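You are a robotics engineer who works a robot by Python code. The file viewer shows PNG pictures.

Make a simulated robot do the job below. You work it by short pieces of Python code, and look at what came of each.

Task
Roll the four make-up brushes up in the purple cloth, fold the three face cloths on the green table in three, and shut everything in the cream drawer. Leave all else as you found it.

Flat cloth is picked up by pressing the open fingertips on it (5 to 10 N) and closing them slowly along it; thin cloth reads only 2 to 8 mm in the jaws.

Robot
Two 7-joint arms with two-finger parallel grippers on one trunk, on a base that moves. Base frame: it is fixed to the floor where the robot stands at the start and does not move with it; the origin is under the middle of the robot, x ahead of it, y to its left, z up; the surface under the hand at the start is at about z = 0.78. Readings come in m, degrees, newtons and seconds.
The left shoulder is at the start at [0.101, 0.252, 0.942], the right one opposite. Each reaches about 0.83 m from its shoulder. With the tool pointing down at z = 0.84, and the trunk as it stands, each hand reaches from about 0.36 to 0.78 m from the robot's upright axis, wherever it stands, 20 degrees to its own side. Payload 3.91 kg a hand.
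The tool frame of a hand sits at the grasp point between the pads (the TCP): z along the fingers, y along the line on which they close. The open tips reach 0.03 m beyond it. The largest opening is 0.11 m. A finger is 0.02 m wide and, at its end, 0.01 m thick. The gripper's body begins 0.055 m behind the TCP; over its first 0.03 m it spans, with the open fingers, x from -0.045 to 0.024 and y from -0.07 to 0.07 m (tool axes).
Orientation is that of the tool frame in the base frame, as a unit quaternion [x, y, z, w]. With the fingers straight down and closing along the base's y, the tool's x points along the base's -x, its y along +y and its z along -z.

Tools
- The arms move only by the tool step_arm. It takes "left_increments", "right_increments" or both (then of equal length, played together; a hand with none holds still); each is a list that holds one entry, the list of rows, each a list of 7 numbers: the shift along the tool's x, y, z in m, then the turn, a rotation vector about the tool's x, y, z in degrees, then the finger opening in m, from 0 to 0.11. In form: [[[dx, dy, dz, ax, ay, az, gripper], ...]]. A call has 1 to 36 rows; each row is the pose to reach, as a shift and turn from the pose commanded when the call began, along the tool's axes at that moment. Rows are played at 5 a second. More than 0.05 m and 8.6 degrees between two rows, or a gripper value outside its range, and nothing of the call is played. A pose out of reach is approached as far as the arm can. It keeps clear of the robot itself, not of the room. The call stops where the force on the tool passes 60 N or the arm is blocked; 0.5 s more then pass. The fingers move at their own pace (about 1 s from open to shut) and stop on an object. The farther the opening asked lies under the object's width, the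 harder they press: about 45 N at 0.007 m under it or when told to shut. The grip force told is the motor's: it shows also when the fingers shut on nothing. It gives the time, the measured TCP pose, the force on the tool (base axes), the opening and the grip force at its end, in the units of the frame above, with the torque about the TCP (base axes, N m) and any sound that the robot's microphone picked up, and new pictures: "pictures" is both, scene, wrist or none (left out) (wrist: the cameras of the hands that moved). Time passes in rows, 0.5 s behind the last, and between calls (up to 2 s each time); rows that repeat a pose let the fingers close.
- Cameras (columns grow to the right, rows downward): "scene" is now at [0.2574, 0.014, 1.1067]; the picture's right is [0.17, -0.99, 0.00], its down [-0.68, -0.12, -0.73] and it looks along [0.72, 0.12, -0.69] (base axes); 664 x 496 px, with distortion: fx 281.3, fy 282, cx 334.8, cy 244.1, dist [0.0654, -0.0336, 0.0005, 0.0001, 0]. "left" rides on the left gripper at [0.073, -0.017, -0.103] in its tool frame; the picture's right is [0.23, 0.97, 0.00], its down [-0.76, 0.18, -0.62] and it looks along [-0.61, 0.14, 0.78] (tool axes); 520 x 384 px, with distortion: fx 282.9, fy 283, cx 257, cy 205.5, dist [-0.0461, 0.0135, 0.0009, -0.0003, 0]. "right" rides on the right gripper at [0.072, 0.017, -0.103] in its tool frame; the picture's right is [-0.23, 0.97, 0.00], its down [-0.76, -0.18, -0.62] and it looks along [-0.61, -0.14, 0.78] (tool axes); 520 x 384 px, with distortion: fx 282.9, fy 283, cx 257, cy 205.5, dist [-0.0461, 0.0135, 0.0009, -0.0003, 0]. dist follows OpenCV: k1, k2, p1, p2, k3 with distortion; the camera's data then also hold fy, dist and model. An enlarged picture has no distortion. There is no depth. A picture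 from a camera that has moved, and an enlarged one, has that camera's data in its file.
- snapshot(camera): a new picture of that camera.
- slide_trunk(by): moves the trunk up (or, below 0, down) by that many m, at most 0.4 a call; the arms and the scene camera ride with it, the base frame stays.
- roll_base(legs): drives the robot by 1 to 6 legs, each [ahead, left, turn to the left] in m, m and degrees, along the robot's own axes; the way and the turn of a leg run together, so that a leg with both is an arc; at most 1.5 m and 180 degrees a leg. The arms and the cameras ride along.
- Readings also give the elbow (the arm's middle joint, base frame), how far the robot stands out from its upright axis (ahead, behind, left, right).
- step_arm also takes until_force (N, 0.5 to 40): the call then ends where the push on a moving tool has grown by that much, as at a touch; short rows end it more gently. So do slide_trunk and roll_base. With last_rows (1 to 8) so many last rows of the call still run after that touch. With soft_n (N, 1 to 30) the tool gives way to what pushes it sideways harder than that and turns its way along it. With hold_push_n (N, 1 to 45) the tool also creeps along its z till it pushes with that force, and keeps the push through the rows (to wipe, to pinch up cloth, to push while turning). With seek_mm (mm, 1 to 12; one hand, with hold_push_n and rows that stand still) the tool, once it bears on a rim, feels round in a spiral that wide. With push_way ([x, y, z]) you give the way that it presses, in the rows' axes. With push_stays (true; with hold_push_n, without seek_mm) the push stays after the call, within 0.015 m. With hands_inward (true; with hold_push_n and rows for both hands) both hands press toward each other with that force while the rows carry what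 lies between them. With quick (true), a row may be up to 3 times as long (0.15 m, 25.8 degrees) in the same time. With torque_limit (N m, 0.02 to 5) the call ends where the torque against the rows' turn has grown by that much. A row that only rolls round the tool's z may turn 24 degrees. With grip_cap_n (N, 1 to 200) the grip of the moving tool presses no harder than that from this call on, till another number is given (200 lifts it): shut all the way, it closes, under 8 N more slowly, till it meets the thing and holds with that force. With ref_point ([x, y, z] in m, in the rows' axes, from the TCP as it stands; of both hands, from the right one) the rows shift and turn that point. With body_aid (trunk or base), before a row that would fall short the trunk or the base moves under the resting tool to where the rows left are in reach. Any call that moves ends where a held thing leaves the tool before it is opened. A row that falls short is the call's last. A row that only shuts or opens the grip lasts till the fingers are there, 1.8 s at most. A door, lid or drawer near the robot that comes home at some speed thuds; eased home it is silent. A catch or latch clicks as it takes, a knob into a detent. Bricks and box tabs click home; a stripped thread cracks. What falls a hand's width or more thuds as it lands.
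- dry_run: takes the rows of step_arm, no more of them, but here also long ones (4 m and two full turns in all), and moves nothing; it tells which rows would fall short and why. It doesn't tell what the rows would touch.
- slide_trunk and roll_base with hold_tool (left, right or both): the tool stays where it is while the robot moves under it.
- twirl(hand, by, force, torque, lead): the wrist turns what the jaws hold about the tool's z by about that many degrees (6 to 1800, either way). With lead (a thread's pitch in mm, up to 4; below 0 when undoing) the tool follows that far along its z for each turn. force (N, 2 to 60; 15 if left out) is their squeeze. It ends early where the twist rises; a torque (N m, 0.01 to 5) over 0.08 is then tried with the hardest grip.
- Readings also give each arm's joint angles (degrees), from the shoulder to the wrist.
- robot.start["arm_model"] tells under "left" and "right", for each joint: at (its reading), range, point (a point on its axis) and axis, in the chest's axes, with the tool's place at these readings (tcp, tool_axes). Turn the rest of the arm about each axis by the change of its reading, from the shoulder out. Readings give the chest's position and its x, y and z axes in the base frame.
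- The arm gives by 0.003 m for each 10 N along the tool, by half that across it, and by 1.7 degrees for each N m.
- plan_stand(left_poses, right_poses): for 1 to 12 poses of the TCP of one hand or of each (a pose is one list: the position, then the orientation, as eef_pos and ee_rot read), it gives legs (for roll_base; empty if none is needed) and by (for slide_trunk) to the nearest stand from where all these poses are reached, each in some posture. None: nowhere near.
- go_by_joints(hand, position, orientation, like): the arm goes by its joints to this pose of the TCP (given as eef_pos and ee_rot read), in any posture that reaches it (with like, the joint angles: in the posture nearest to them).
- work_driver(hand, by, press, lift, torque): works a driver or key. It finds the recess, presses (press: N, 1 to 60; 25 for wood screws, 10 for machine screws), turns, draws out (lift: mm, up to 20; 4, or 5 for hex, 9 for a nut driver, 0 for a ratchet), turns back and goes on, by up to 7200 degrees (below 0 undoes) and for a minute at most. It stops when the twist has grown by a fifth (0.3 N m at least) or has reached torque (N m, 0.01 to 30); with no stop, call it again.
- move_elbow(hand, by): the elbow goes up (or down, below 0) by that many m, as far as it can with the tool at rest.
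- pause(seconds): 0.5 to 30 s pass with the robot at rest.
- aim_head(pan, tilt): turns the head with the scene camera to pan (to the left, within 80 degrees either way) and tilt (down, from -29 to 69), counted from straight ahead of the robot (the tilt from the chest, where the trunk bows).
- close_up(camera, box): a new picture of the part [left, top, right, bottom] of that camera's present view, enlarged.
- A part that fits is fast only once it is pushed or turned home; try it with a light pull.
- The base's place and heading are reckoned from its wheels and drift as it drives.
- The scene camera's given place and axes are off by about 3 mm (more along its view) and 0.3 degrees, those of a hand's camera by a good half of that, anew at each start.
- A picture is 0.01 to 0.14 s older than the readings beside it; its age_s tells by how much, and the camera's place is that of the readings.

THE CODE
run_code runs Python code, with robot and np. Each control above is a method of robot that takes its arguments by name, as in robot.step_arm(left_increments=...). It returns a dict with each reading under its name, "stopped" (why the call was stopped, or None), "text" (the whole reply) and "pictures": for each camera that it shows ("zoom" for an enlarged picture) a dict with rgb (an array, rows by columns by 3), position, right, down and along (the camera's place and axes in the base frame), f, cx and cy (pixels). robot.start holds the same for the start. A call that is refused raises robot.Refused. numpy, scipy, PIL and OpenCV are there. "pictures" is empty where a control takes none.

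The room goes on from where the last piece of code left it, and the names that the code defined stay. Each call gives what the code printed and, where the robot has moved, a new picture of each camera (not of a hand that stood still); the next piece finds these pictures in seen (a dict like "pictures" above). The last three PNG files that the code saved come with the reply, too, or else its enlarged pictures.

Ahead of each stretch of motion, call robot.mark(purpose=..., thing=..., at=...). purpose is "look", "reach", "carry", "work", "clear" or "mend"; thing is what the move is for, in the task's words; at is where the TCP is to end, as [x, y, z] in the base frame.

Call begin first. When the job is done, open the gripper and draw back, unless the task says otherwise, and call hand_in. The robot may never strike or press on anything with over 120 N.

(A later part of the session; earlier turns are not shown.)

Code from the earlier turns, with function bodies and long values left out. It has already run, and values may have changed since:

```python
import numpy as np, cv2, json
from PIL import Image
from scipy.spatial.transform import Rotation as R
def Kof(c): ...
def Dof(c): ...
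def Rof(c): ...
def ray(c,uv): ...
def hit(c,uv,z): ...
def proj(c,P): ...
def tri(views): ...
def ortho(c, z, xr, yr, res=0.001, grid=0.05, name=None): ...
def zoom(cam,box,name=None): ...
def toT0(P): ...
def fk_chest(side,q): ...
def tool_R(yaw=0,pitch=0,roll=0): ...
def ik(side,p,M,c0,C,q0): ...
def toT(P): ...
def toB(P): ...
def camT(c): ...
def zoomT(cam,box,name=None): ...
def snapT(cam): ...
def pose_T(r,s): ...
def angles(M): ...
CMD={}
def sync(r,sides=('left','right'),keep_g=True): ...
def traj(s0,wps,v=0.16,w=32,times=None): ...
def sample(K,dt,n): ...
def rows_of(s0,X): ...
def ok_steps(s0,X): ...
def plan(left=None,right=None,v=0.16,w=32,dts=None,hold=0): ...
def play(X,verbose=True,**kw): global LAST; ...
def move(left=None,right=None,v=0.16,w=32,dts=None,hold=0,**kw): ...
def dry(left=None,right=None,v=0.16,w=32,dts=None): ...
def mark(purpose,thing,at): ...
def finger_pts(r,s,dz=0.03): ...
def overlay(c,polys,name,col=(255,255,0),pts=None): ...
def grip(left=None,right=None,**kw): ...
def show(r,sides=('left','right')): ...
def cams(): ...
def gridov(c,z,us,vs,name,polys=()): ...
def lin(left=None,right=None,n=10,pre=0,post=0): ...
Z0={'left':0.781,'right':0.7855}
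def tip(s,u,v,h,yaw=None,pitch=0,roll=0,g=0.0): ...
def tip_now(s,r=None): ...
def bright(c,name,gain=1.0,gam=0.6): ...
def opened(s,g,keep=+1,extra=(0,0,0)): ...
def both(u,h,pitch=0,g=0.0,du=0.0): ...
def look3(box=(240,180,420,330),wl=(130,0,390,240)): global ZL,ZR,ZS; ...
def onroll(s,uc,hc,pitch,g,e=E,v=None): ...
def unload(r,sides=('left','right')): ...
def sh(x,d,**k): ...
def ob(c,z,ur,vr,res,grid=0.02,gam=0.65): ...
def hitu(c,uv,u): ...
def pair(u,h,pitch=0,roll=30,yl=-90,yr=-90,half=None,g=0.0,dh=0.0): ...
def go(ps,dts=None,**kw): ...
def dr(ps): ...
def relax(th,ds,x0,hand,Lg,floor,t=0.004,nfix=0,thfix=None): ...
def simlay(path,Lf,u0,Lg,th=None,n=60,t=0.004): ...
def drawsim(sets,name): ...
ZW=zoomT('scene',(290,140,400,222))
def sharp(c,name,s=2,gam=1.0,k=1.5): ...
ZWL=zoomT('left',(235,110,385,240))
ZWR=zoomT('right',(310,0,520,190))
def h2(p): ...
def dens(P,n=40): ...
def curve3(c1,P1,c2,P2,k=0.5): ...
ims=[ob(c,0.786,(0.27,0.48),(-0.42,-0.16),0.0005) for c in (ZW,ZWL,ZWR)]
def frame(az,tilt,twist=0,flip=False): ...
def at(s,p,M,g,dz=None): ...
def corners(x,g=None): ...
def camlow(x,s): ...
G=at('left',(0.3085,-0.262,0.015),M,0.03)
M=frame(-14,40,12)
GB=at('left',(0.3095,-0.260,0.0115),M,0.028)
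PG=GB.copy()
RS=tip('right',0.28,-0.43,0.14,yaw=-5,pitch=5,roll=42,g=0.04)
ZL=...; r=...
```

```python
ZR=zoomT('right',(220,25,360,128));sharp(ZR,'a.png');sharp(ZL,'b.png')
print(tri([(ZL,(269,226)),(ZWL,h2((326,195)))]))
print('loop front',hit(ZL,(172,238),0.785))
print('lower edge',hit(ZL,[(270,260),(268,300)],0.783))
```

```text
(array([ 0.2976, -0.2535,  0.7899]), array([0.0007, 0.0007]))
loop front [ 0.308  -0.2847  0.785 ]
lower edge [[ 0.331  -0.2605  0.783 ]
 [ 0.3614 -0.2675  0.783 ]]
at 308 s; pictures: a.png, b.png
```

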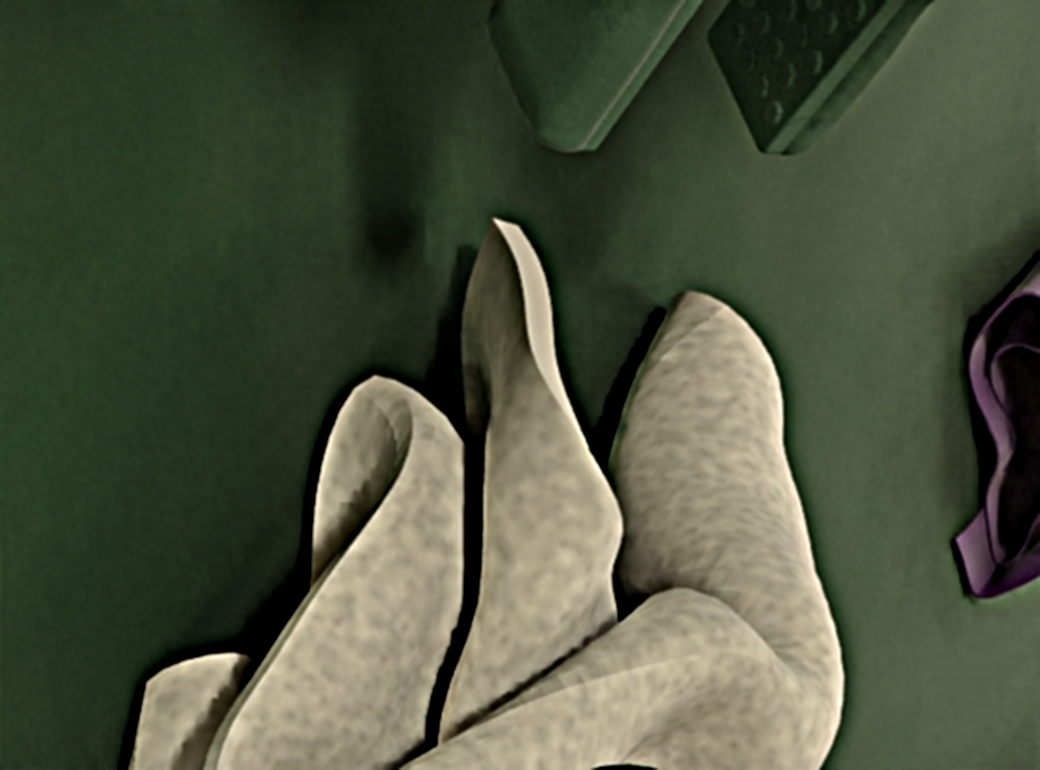

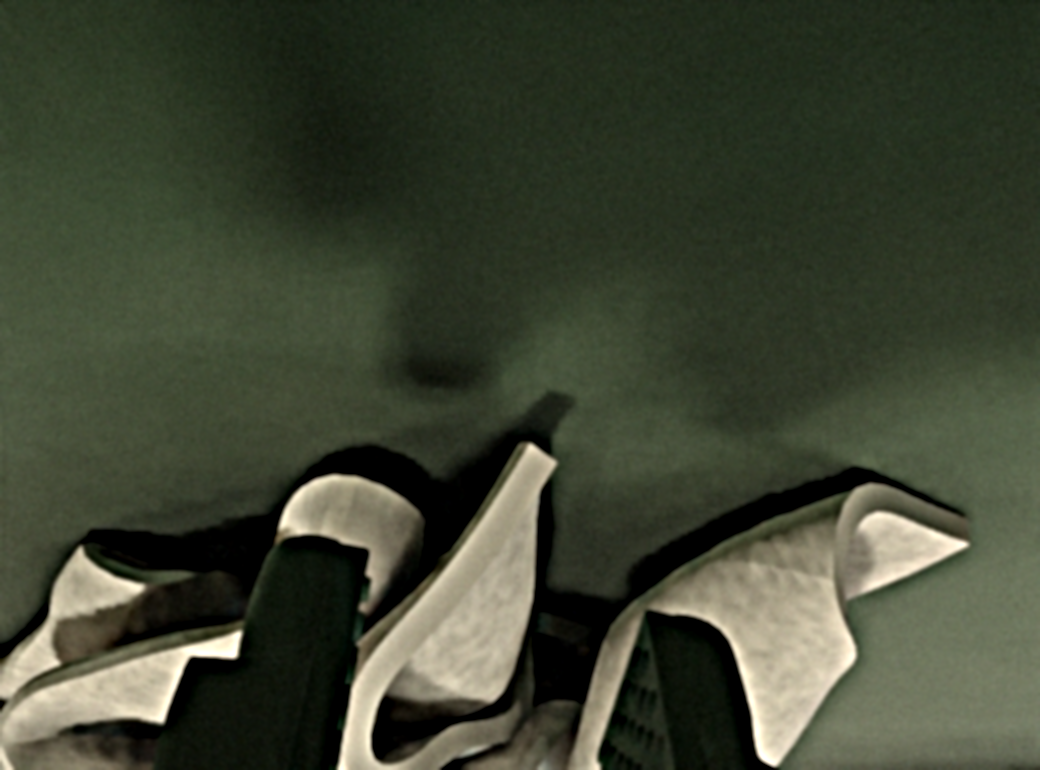

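```python
GB=at('left',(0.3105,-0.2615,0.0115),M,0.028)
GB2=at('left',(0.3125,-0.2615,0.009),M,0.0)
mark('reach','white face cloth',GB2)
RS=tip('right',0.28,-0.43,0.14,yaw=25,pitch=5,roll=45,g=0.04)
r=move(left=[GB],right=[RS],dts=[1.0])
r=play(lin(left=GB2,n=5,post=2))
ZL=zoomT('left',(150,20,370,183));ZR=zoomT('right',(160,0,400,178));bright(ZL,'a.png');bright(ZR,'b.png')
```

```text
left p [ 0.2919 -0.2571  0.8152] ang [-29.9  38.8 -11.3] F [-0.2  0.1  0. ] gap 0.0295 gf 0.1 q [ 120   19 -111   96   44  -58   72]
right p [ 0.2774 -0.4514  0.947 ] ang [25.   5.1 45.1] F [0.1 0.1 0. ] gap 0.04 gf 0.1 q [100  43 -60  88 106 -72  14]
  t 309.7 stopped:  []
left p [ 0.2938 -0.2567  0.8136] ang [-29.9  38.8 -11.3] F [-0.3  0.2 -0.1] gap 0.0029 gf 27.5 q [ 120   19 -110   96   44  -58   72]
  t 312.3 stopped:  []
at 312 s; pictures: scene, right, left, a.png, b.png
```

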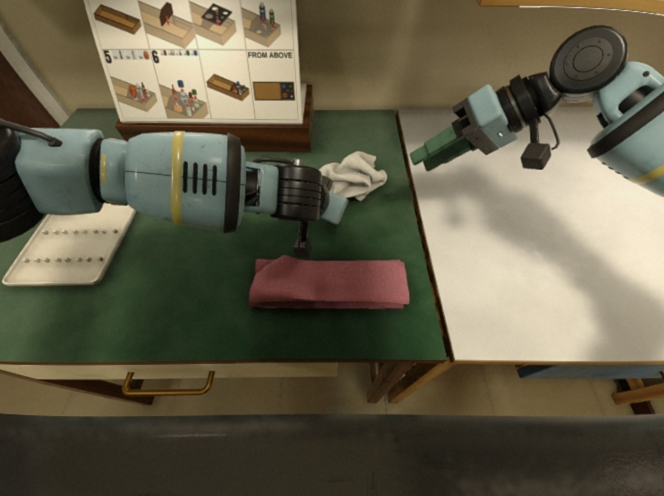

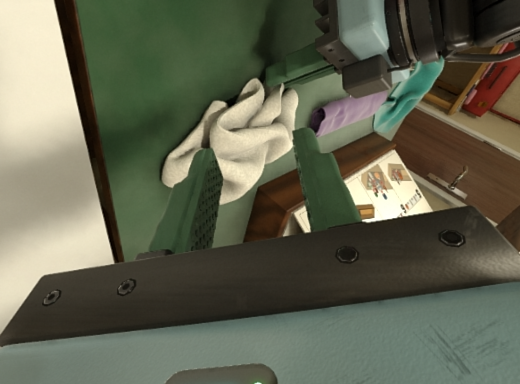

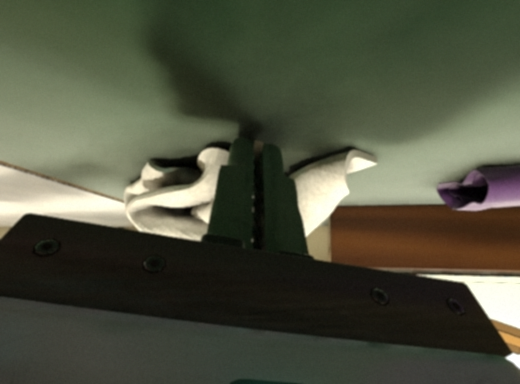

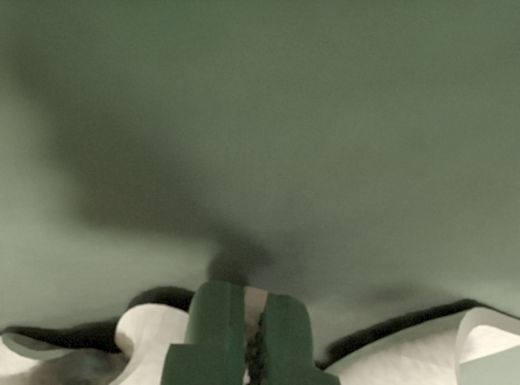

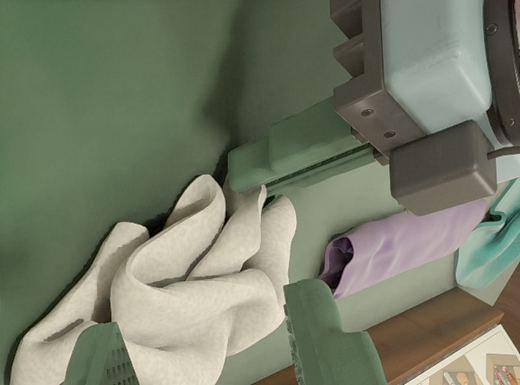

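```python
L1=tip('left',0.315,-0.27,0.14,yaw=-45,pitch=36,roll=-10)
L2=tip('left',0.29,-0.255,0.28,yaw=-70,pitch=38,roll=-10)
L3=tip('left',0.27,-0.24,0.39,yaw=-90,pitch=42,roll=-10)
R1=tip('right',0.28,-0.45,0.15,yaw=50,pitch=5,roll=55,g=0.04)
R2=tip('right',0.275,-0.445,0.16,yaw=72,pitch=5,roll=65,g=0.04)
R3=tip('right',0.27,-0.43,0.17,yaw=90,pitch=5,roll=75,g=0.04)
r=dry(left=[L1,L2,L3],right=[R1,R2,R3])
if 'every row' in r['text']:
    mark('carry','white face cloth',L3)
    r=move(left=[L1,L2,L3],right=[R1,R2,R3],dts=[1.2,1.1,1.1],hold=2)
```

```text
15 rows; every row is in reach
left p [ 0.2498 -0.2352  1.1939] ang [-89.7  42.   -9.9] F [ 0.1  0.1 -0.5] gap 0.0027 gf 26.9 q [153  24 -87  96  83 -83 -11]
right p [ 0.2673 -0.4596  0.9634] ang [90.1  4.9 75.2] F [0.2 0.1 0.3] gap 0.04 gf 0.1 q [ 81  42 -38  86 124 -67 -65]
  t 316.2 stopped:  []
at 317 s; pictures: scene, right, left
```

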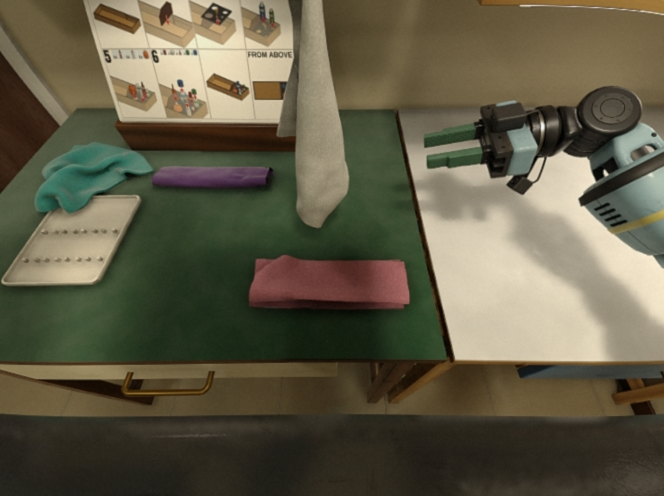

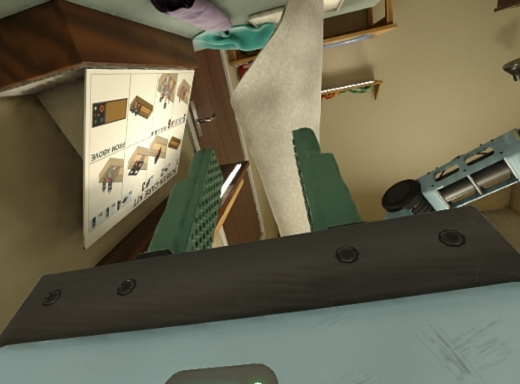

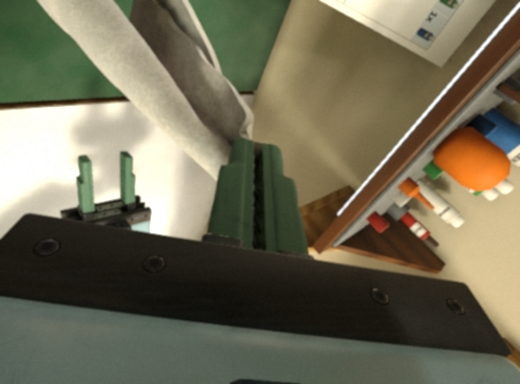

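```python
ZS=zoomT('scene',(160,0,480,240));ZR=zoomT('right',(130,0,440,240));ZL=zoomT('left',(20,0,300,200))
sharp(ZS,'a.png',k=1.0);sharp(ZR,'b.png',k=1.0);sharp(ZL,'c.png',k=1.0)
```

```text
at 321 s; pictures: a.png, b.png, c.png
```

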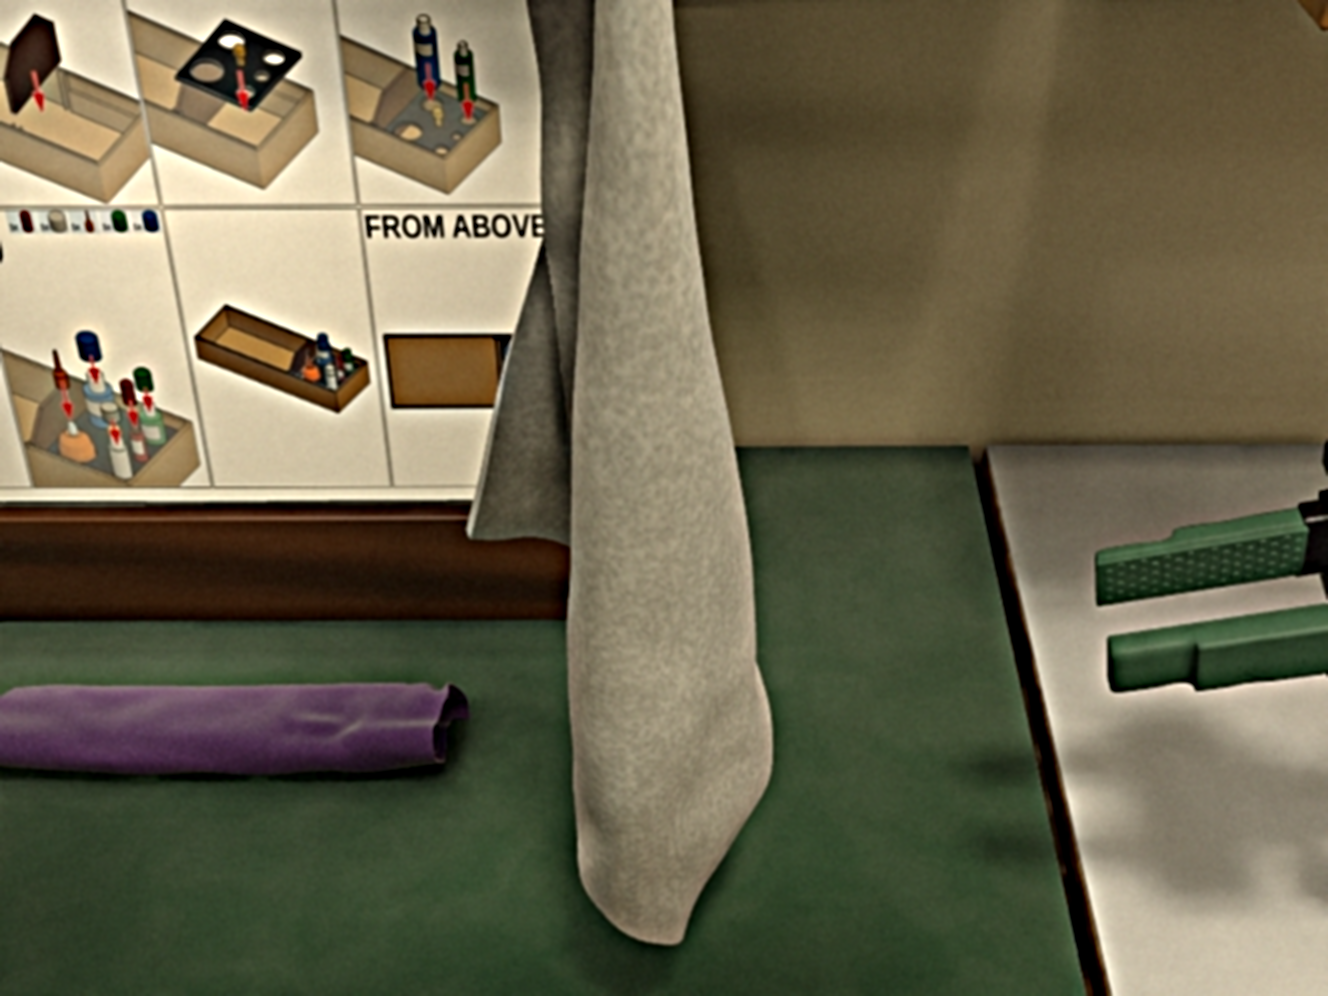

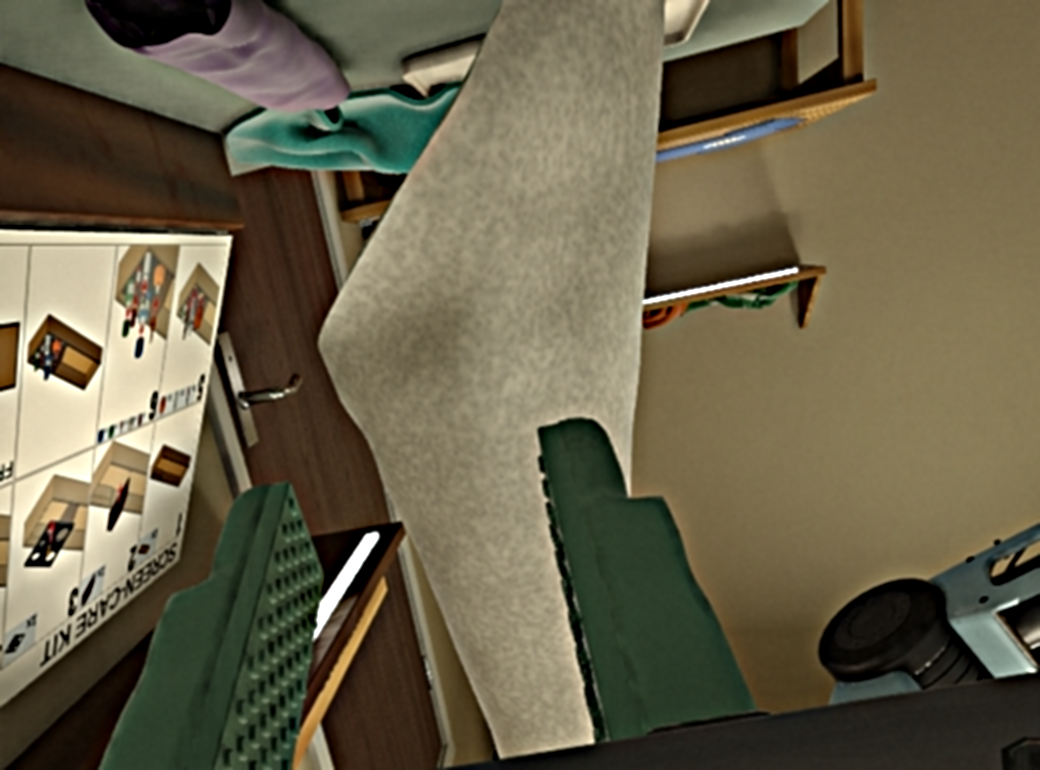

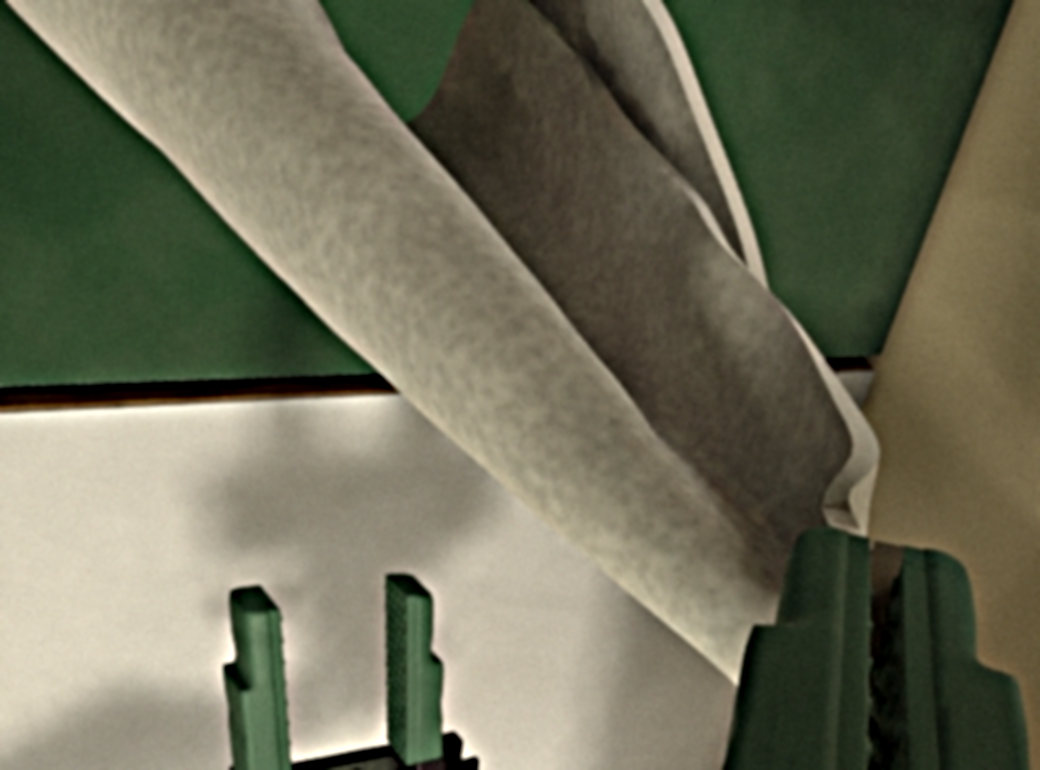

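```python
print([ (j['range']) for j in robot.start['arm_model']['left']['joints']] if 'joints' in robot.start['arm_model']['left'] else robot.start['arm_model']['left'])
for yw,rl,pt in ((-265,-70,0),(-255,-70,10),(-245,-65,10)):
    L1=tip('left',0.27,-0.23,0.39,yaw=-170,pitch=28,roll=-42)
    L2=tip('left',0.27,-0.22,0.39,yaw=yw,pitch=pt,roll=rl)
    r=dry(left=[L1,L2])
```

```text
{'at': [155.34, 61.96, -91.04, 120.83, 112.59, -102.62, 61.47], 'range': [[-66.0, 170.0], [-23.0, 147.0], [-147.0, 147.0], [2.0, 144.0], [-164.0, 164.0], [-115.0, 115.0], [-172.0, 172.0]], 'point': [[0.02, 0.182, 0.0], [0.02, 0.252, 0.0], [0.0396, 0.3401, 0.0427], [0.0968, 0.5316, 0.166], [0.1304, 0.463, 0.2348], [0.1784, 0.2842, 0.3315], [0.2128, 0.2842, 0.2886]], 'axis': [[0.0, -1.0, 0.0], [-0.9088, 0.0, 0.4172], [-0.1962, -0.8826, -0.4273], [0.9019, 0.0086, -0.4318], [-0.2298, 0.856, -0.4631], [-0.684, -0.4805, -0.5488], [-0.6254, -0.001, 0.7803]], 'slides': [False, False, False, False, False, False, False], 'tcp': [0.2972, 0.2844, 0.1832], 'tool_axes': [[-0.7803, -0.0033, -0.6254], [-0.0032, 1.0, -0.0013], [0.6254, 0.001, -0.7803]]}
28 rows; left hand would fall short: row 22, 23, 24, 25, 26, 27, 28 (row 22: joint 7 at its end (1 is at the shoulder); short by 0.002 m and 8.0 degrees; another posture of the arm reaches the last pose; with body_aid the robot looks for a place from which the rows are in reach)
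26 rows; left hand would fall short: row 22, 23, 24, 25, 26 (row 22: joint 7 at its end (1 is at the shoulder); short by 0.001 m and 4.0 degrees; another posture of the arm reaches the last pose; with body_aid the robot looks for a place from which the rows are in reach)
24 rows; left hand would fall short: row 22, 23, 24 (row 22: joint 7 at its end (1 is at the shoulder); short by 0.001 m and 3.0 degrees; another posture of the arm reaches the last pose; with body_aid the robot looks for a place from which the rows are in reach)
at 324 s; pictures: scene
```

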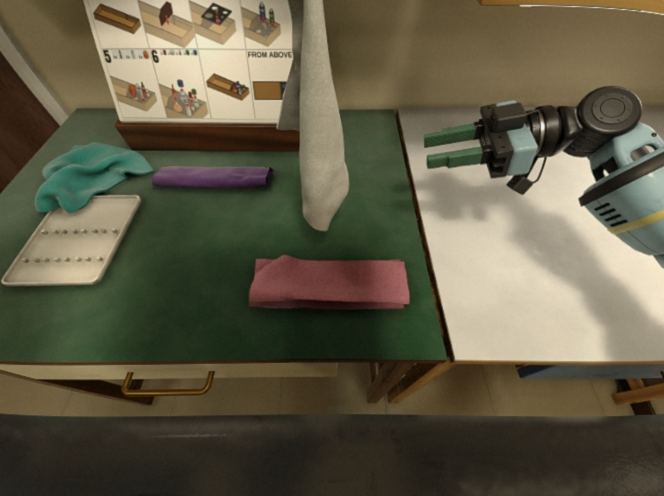

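```python
L1=tip('left',0.27,-0.23,0.39,yaw=-10,pitch=25,roll=-48)
L2=tip('left',0.27,-0.22,0.39,yaw=90,pitch=5,roll=-72)
r=dry(left=[L1,L2])
L3=tip('left',0.27,-0.18,0.28,yaw=90,pitch=0,roll=-72)
L4=tip('left',0.16,-0.18,0.17,yaw=90,pitch=0,roll=-72)
L5=tip('left',0.08,-0.18,0.07,yaw=90,pitch=0,roll=-65)
L6=tip('left',0.15,-0.18,0.03,yaw=115,pitch=-15,roll=-52)
r2=dry(left=[L1,L2,L3,L4,L5,L6])
if 'every row' in r['text']:
    mark('carry','white face cloth',L2)
    r=move(left=[L1,L2],dts=[2.2,2.4],hold=2)
```

```text
36 rows; every row is in reach
56 rows; left hand would fall short: row 19, 20, 21, 22, 23, 24, 25, 26, 27, 28, 29, 30, 31, 32, 33, 34, 35, 36 (row 19: joint 7 at its end (1 is at the shoulder); short by 0.001 m and 43.0 degrees; another posture of the arm reaches the last pose; with body_aid the robot looks for a place from which the rows are in reach)
left p [ 0.2672 -0.1909  1.1803] ang [ 90.1   5.2 -72.2] F [ 0.3  0.3 -0.3] gap 0.0026 gf 26.5 q [125  41 -69  85 138 -57 134]
  t 332.4 stopped:  []
at 333 s; pictures: scene, left
```

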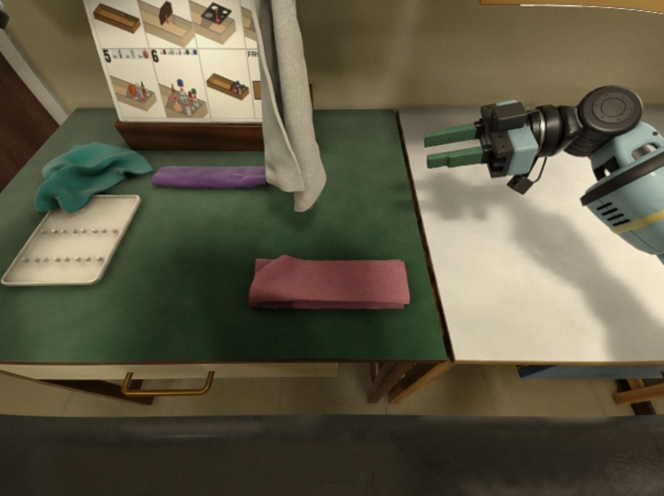

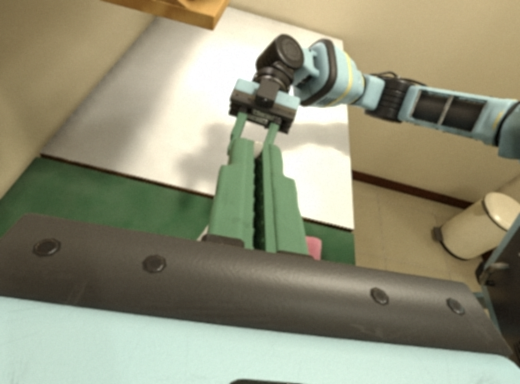

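```python
ZS=zoomT('scene',(140,0,460,240));ZR=zoomT('right',(130,0,440,240))
sharp(ZS,'a.png',k=1.0);sharp(ZR,'b.png',k=1.0)
```

```text
at 336 s; pictures: a.png, b.png
```

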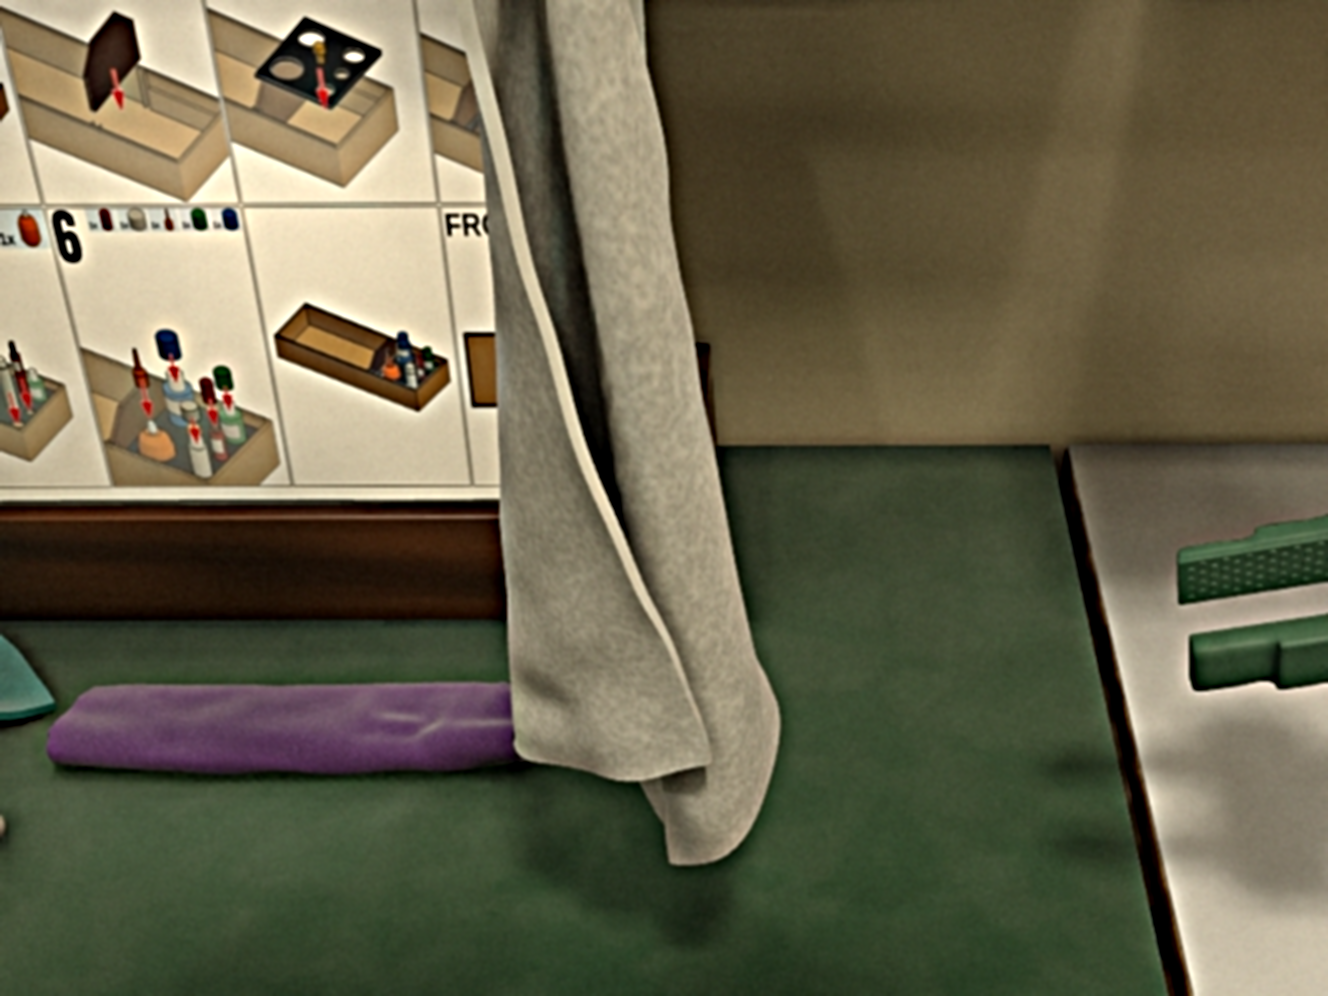

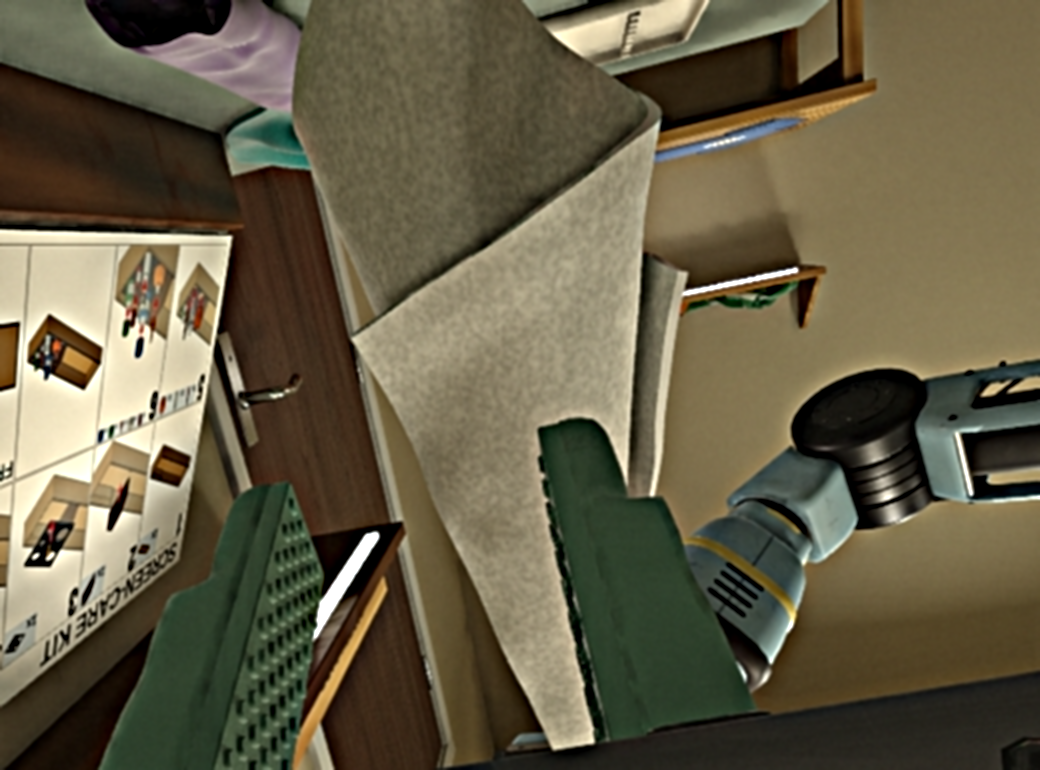

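```python
mark('look','white face cloth',CMD['left'])
r=robot.aim_head(pan=8,tilt=28);LAST=r
ZS2=zoomT('scene',(200,60,480,330));sharp(ZS2,'a.png',k=1.0)
```

```text
at 340 s; pictures: scene, a.png
```

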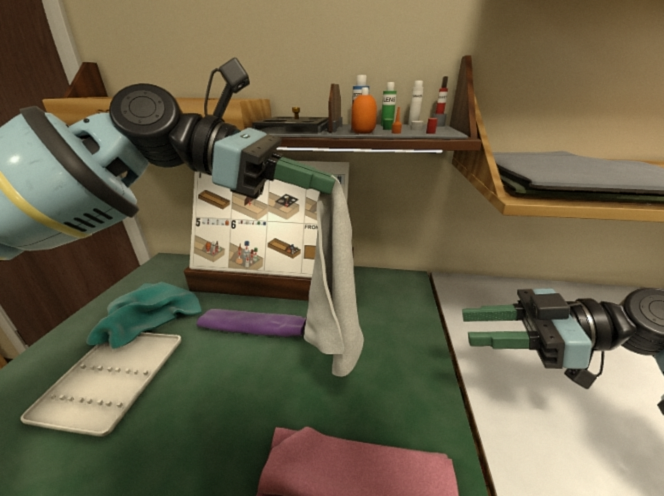

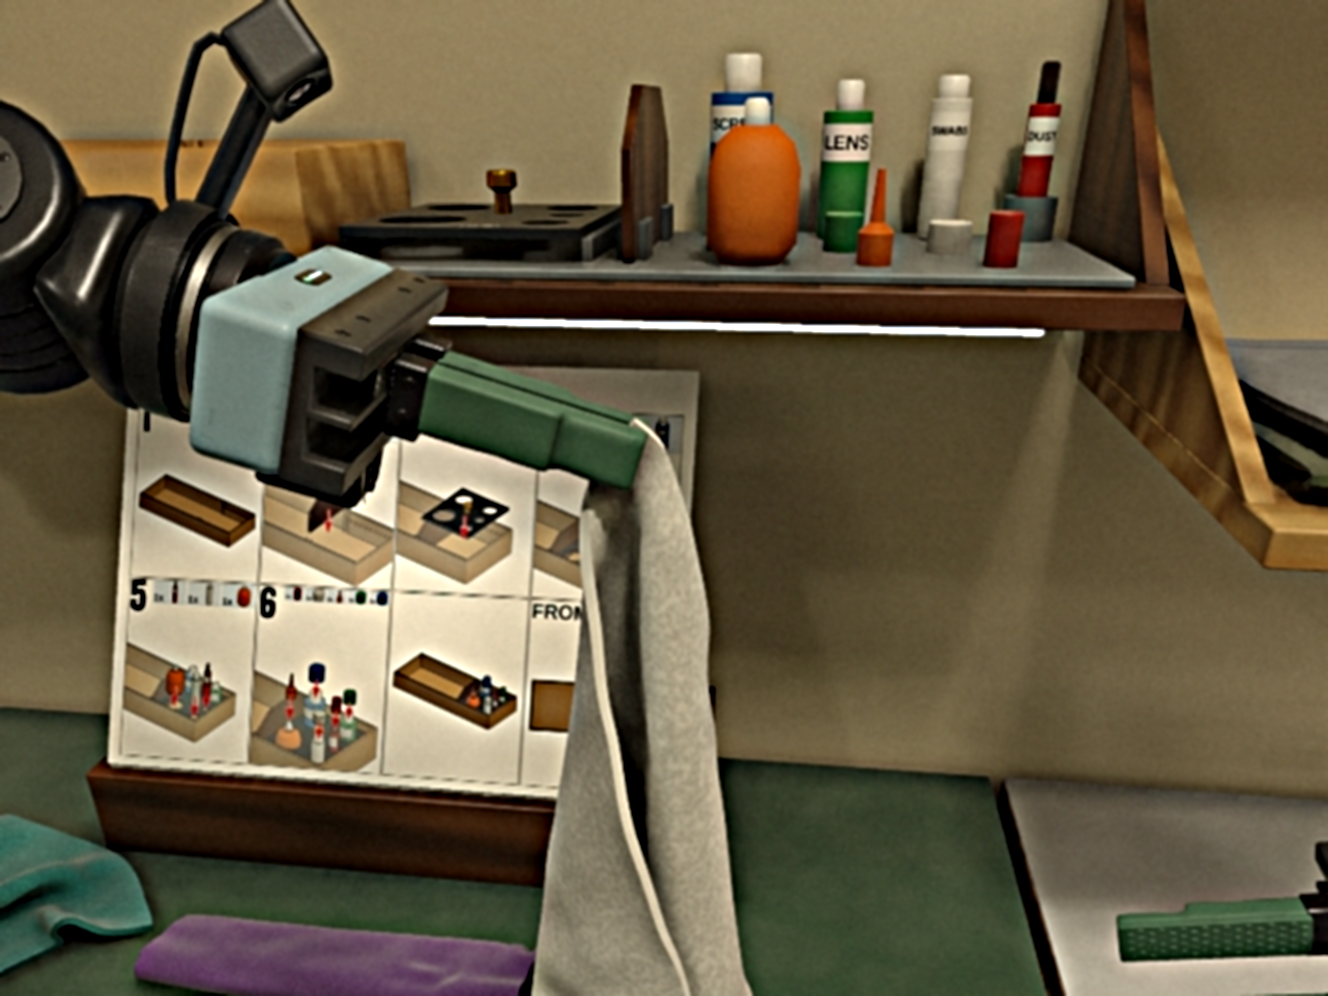

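```python
ZSn=zoomT('scene',(270,270,400,380));ZRn=zoomT('right',(270,0,410,200))
sharp(ZSn,'a.png',k=1.0);sharp(ZRn,'b.png',k=1.0)
print('X2',tri([(ZS,h2((708,765))),(ZR,h2((688,272)))]))
print('X1 ray',ray(ZR,h2((355,338))))
print('edge',curve3(ZS,[(700,730),(680,670),(655,615),(615,525)],ZR,[(684,272),(672,330),(665,400),(655,490)]))
print('bottom',curve3(ZS,[(680,770),(640,780),(580,770),(517,750)],ZR,[(688,272),(665,260),(645,253)]))
print(tip_now('left'),ZR['position'],ZS['position'])
```

```text
X2 (array([ 0.207 , -0.2497,  0.9369]), array([0.0054, 0.0054]))
X1 ray [[0.2295 0.9725 0.0394]]
edge [[ 0.211  -0.2477  0.9571  0.    ]
 [ 0.2149 -0.2424  0.98    0.    ]
 [ 0.2181 -0.2358  0.9995  0.    ]
 [ 0.2236 -0.2238  1.0183  0.0086]]
bottom [[ 0.2171 -0.238   0.9275  0.0033]
 [ 0.2155 -0.2229  0.9263  0.0017]
 [ 0.2154 -0.201   0.9284  0.004 ]
 [ 0.2164 -0.1786  0.9318  0.0081]]
[ 0.2699 -0.2193  0.3902] [ 0.2415 -0.577   0.9187] [-0.1081 -0.2834  1.2426]
at 341 s; pictures: a.png, b.png
```

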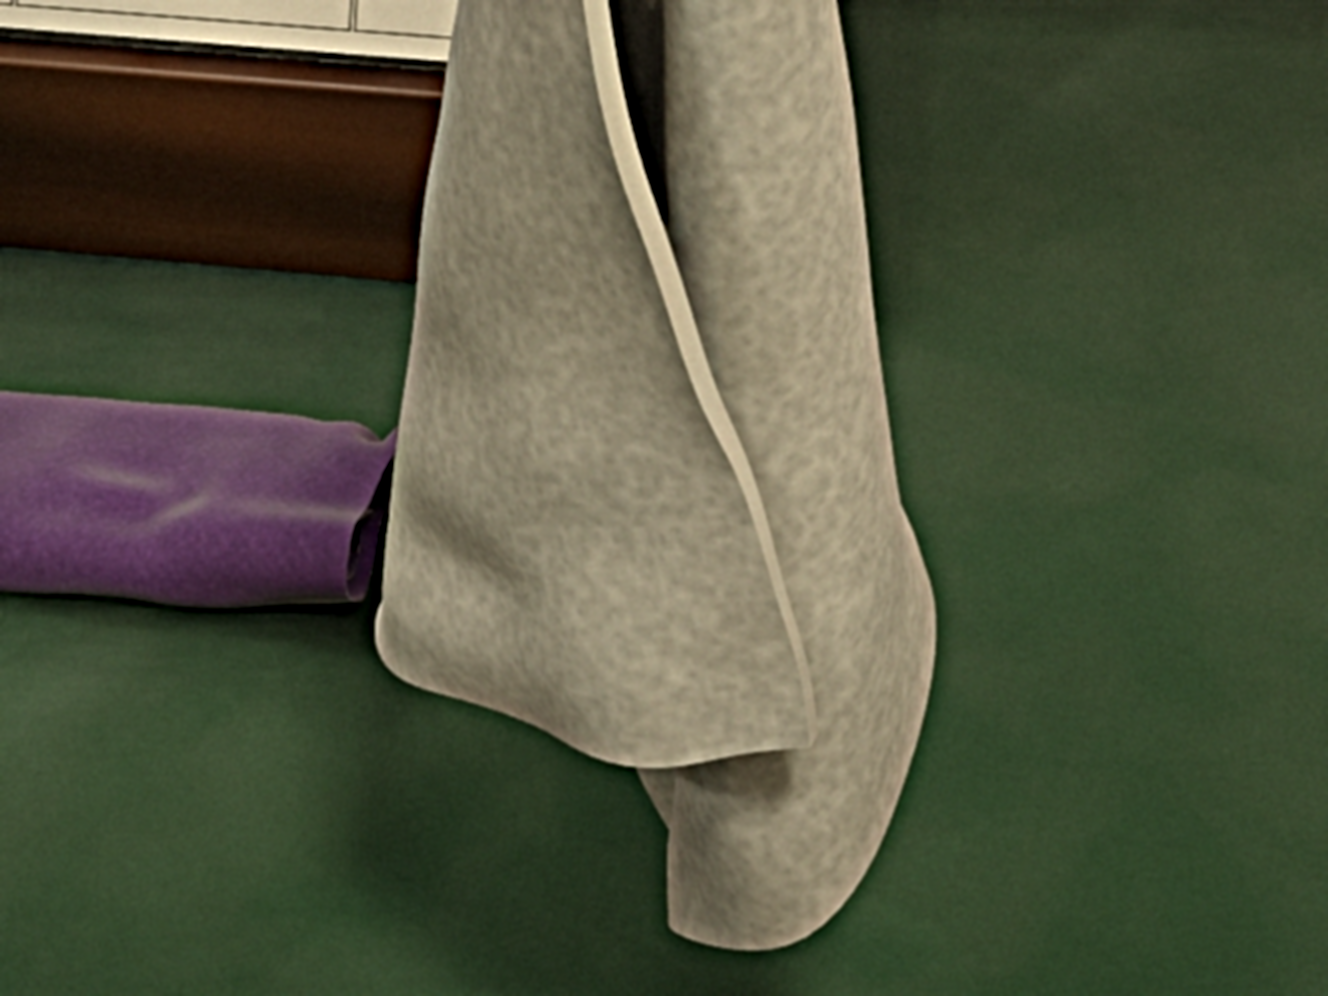

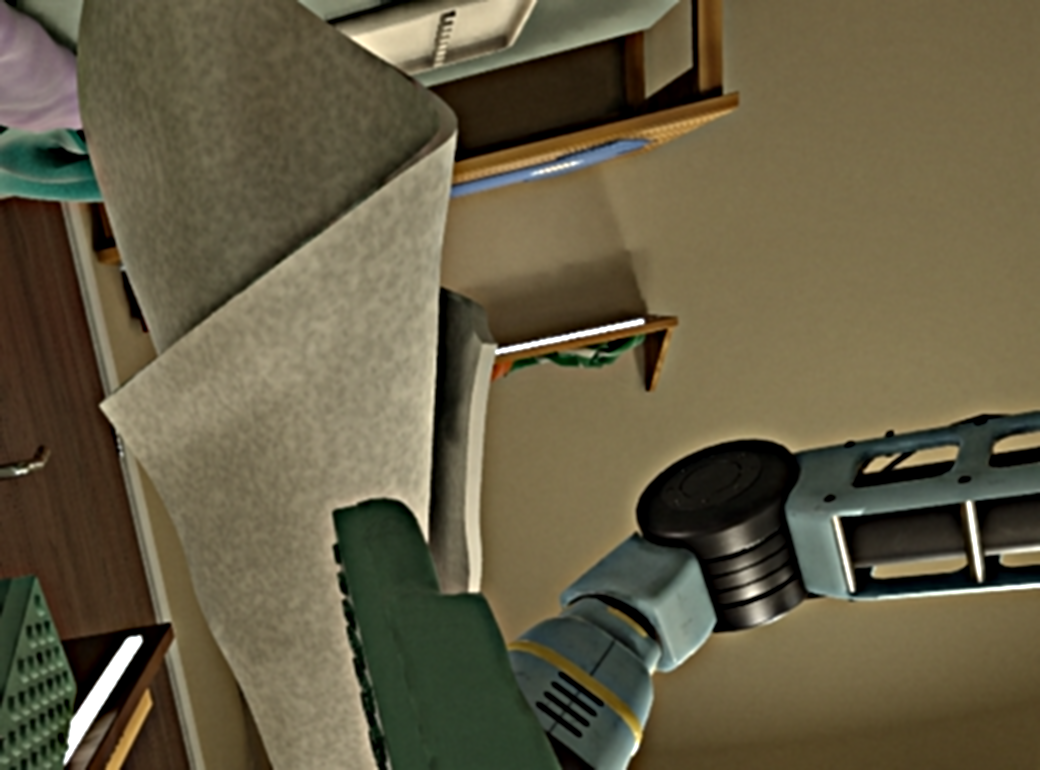

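```python
print('X2',tri([(ZSn,h2((810,745))),(ZRn,h2((490,343)))]))
print('X2 scene-scene',tri([(ZSn,h2((810,745))),(ZS,h2((708,765)))]))
print('edge',curve3(ZSn,[(808,700),(785,600),(748,480),(690,360)],ZRn,[(490,343),(480,400),(473,480),(473,590)]))
print('tube bottom',tri([(ZSn,h2((935,620))),(ZRn,h2((452,120)))]))
FS=snapT('scene')
# check cameras on the right finger tips
for P in finger_pts(LAST,'right'): print(proj(FS,P).round(1))
ZF=zoomT('scene',(440,280,550,362));overlay(ZF,finger_pts(LAST,'right'),'a.png')
ZF2=zoomT('scene',(280,145,380,220));overlay(ZF2,finger_pts(LAST,'left'),'b.png')
```

```text
X2 (array([ 0.2113, -0.2554,  0.9373]), array([0.0013, 0.0013]))
X2 scene-scene (array([ 0.1901, -0.2541,  0.9617]), array([0.0026, 0.0026]))
edge [[ 0.2133 -0.2547  0.9475  0.    ]
 [ 0.2165 -0.2502  0.9658  0.0001]
 [ 0.2187 -0.2436  0.9888  0.    ]
 [ 0.2202 -0.234   1.0102  0.0005]]
tube bottom (array([ 0.2369, -0.2786,  0.9042]), array([0.0277, 0.0277]))
[[467.8 332.2]
 [468.7 342. ]
 [470.  347.2]
 [469.1 337.3]]
[[463.  313.6]
 [463.9 323. ]
 [462.8 318.7]
 [461.9 309.4]]
at 341 s; pictures: a.png, b.png
```

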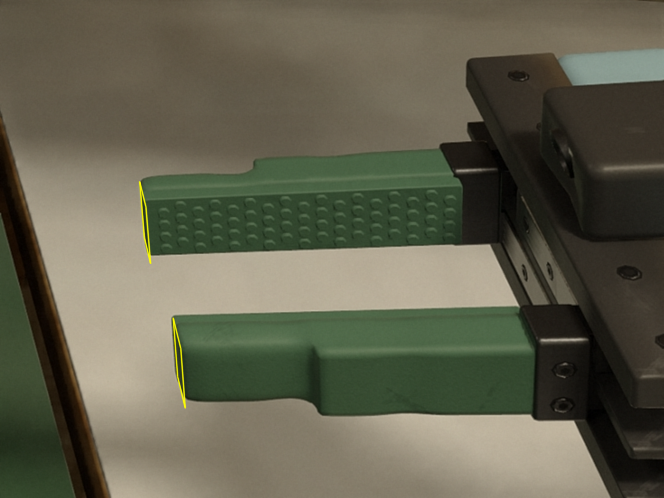

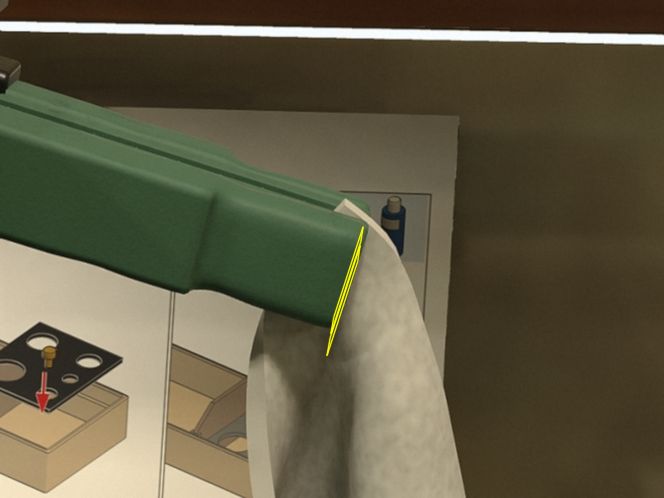

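```python
def frameY(az,tilt,twist=0):
    "camera below for tilts near 90"
    return frame(az,tilt,twist)
MX=frame(68,110,0);print(MX.round(2),angles(MX))
X2=np.array([0.211,-0.254,0.937+0.04])
def atz(p,M,g):
    return np.r_[np.array(p)-M[:,2]*0.03,angles(M),g]
PG=atz(X2-MX[:,2]*0.045+np.array([-0.008,0,0.004]),MX,0.03)
print(PG,camlow(PG,'right'))
Lup=sh(CMD['left'],(0,0,0.04))
r=dry(left=[Lup],right=[PG])
print(LAST['right_elbow'] if 'right_elbow' in LAST else [k for k in LAST])
```

```text
[[ 0.13 -0.93  0.35]
 [ 0.32  0.37  0.87]
 [-0.94  0.    0.34]] [ 97.8676  20.6106 111.4327]
[  0.1766  -0.3193   0.9553  97.8676  20.6106 111.4327   0.03  ] [ 0.1339 -0.3796  0.8515]
8 rows; every row is in reach
[0.6159, -0.6718, 0.9381]
at 341 s; pictures: scene
```

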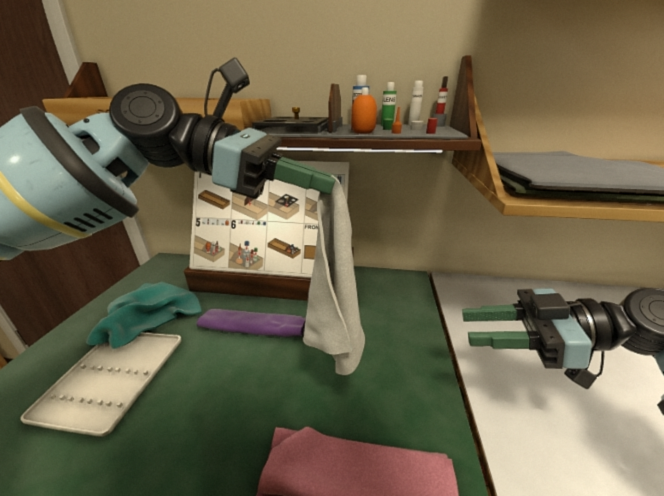

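```python
print(toT(np.array(LAST['right_elbow'])))
mark('reach','white face cloth',PG)
r=move(left=[Lup],right=[PG],dts=[2.0],hold=1)
print(toT(np.array(r['right_elbow'])))
ZSn=zoomT('scene',(270,240,400,350));ZRn=zoomT('right',(140,10,380,200))
sharp(ZSn,'a.png',k=1.0);sharp(ZRn,'b.png',k=1.0)
```

```text
[-0.0298 -0.7483  0.9381]
left p [ 0.2675 -0.1913  1.2203] ang [ 90.    5.1 -72.2] F [ 0.3  0.5 -0.3] gap 0.0026 gf 27.4 q [130  40 -70  81 139 -59 136]
right p [ 0.1766 -0.3193  0.9555] ang [ 98.   20.8 111.6] F [0.4 0.2 0. ] gap 0.0309 gf 0.1 q [ 48  25 -32 113 124 -26 -81]
  t 343.5 stopped:  []
[-0.1253 -0.6628  0.7981]
at 345 s; pictures: scene, right, left, a.png, b.png
```

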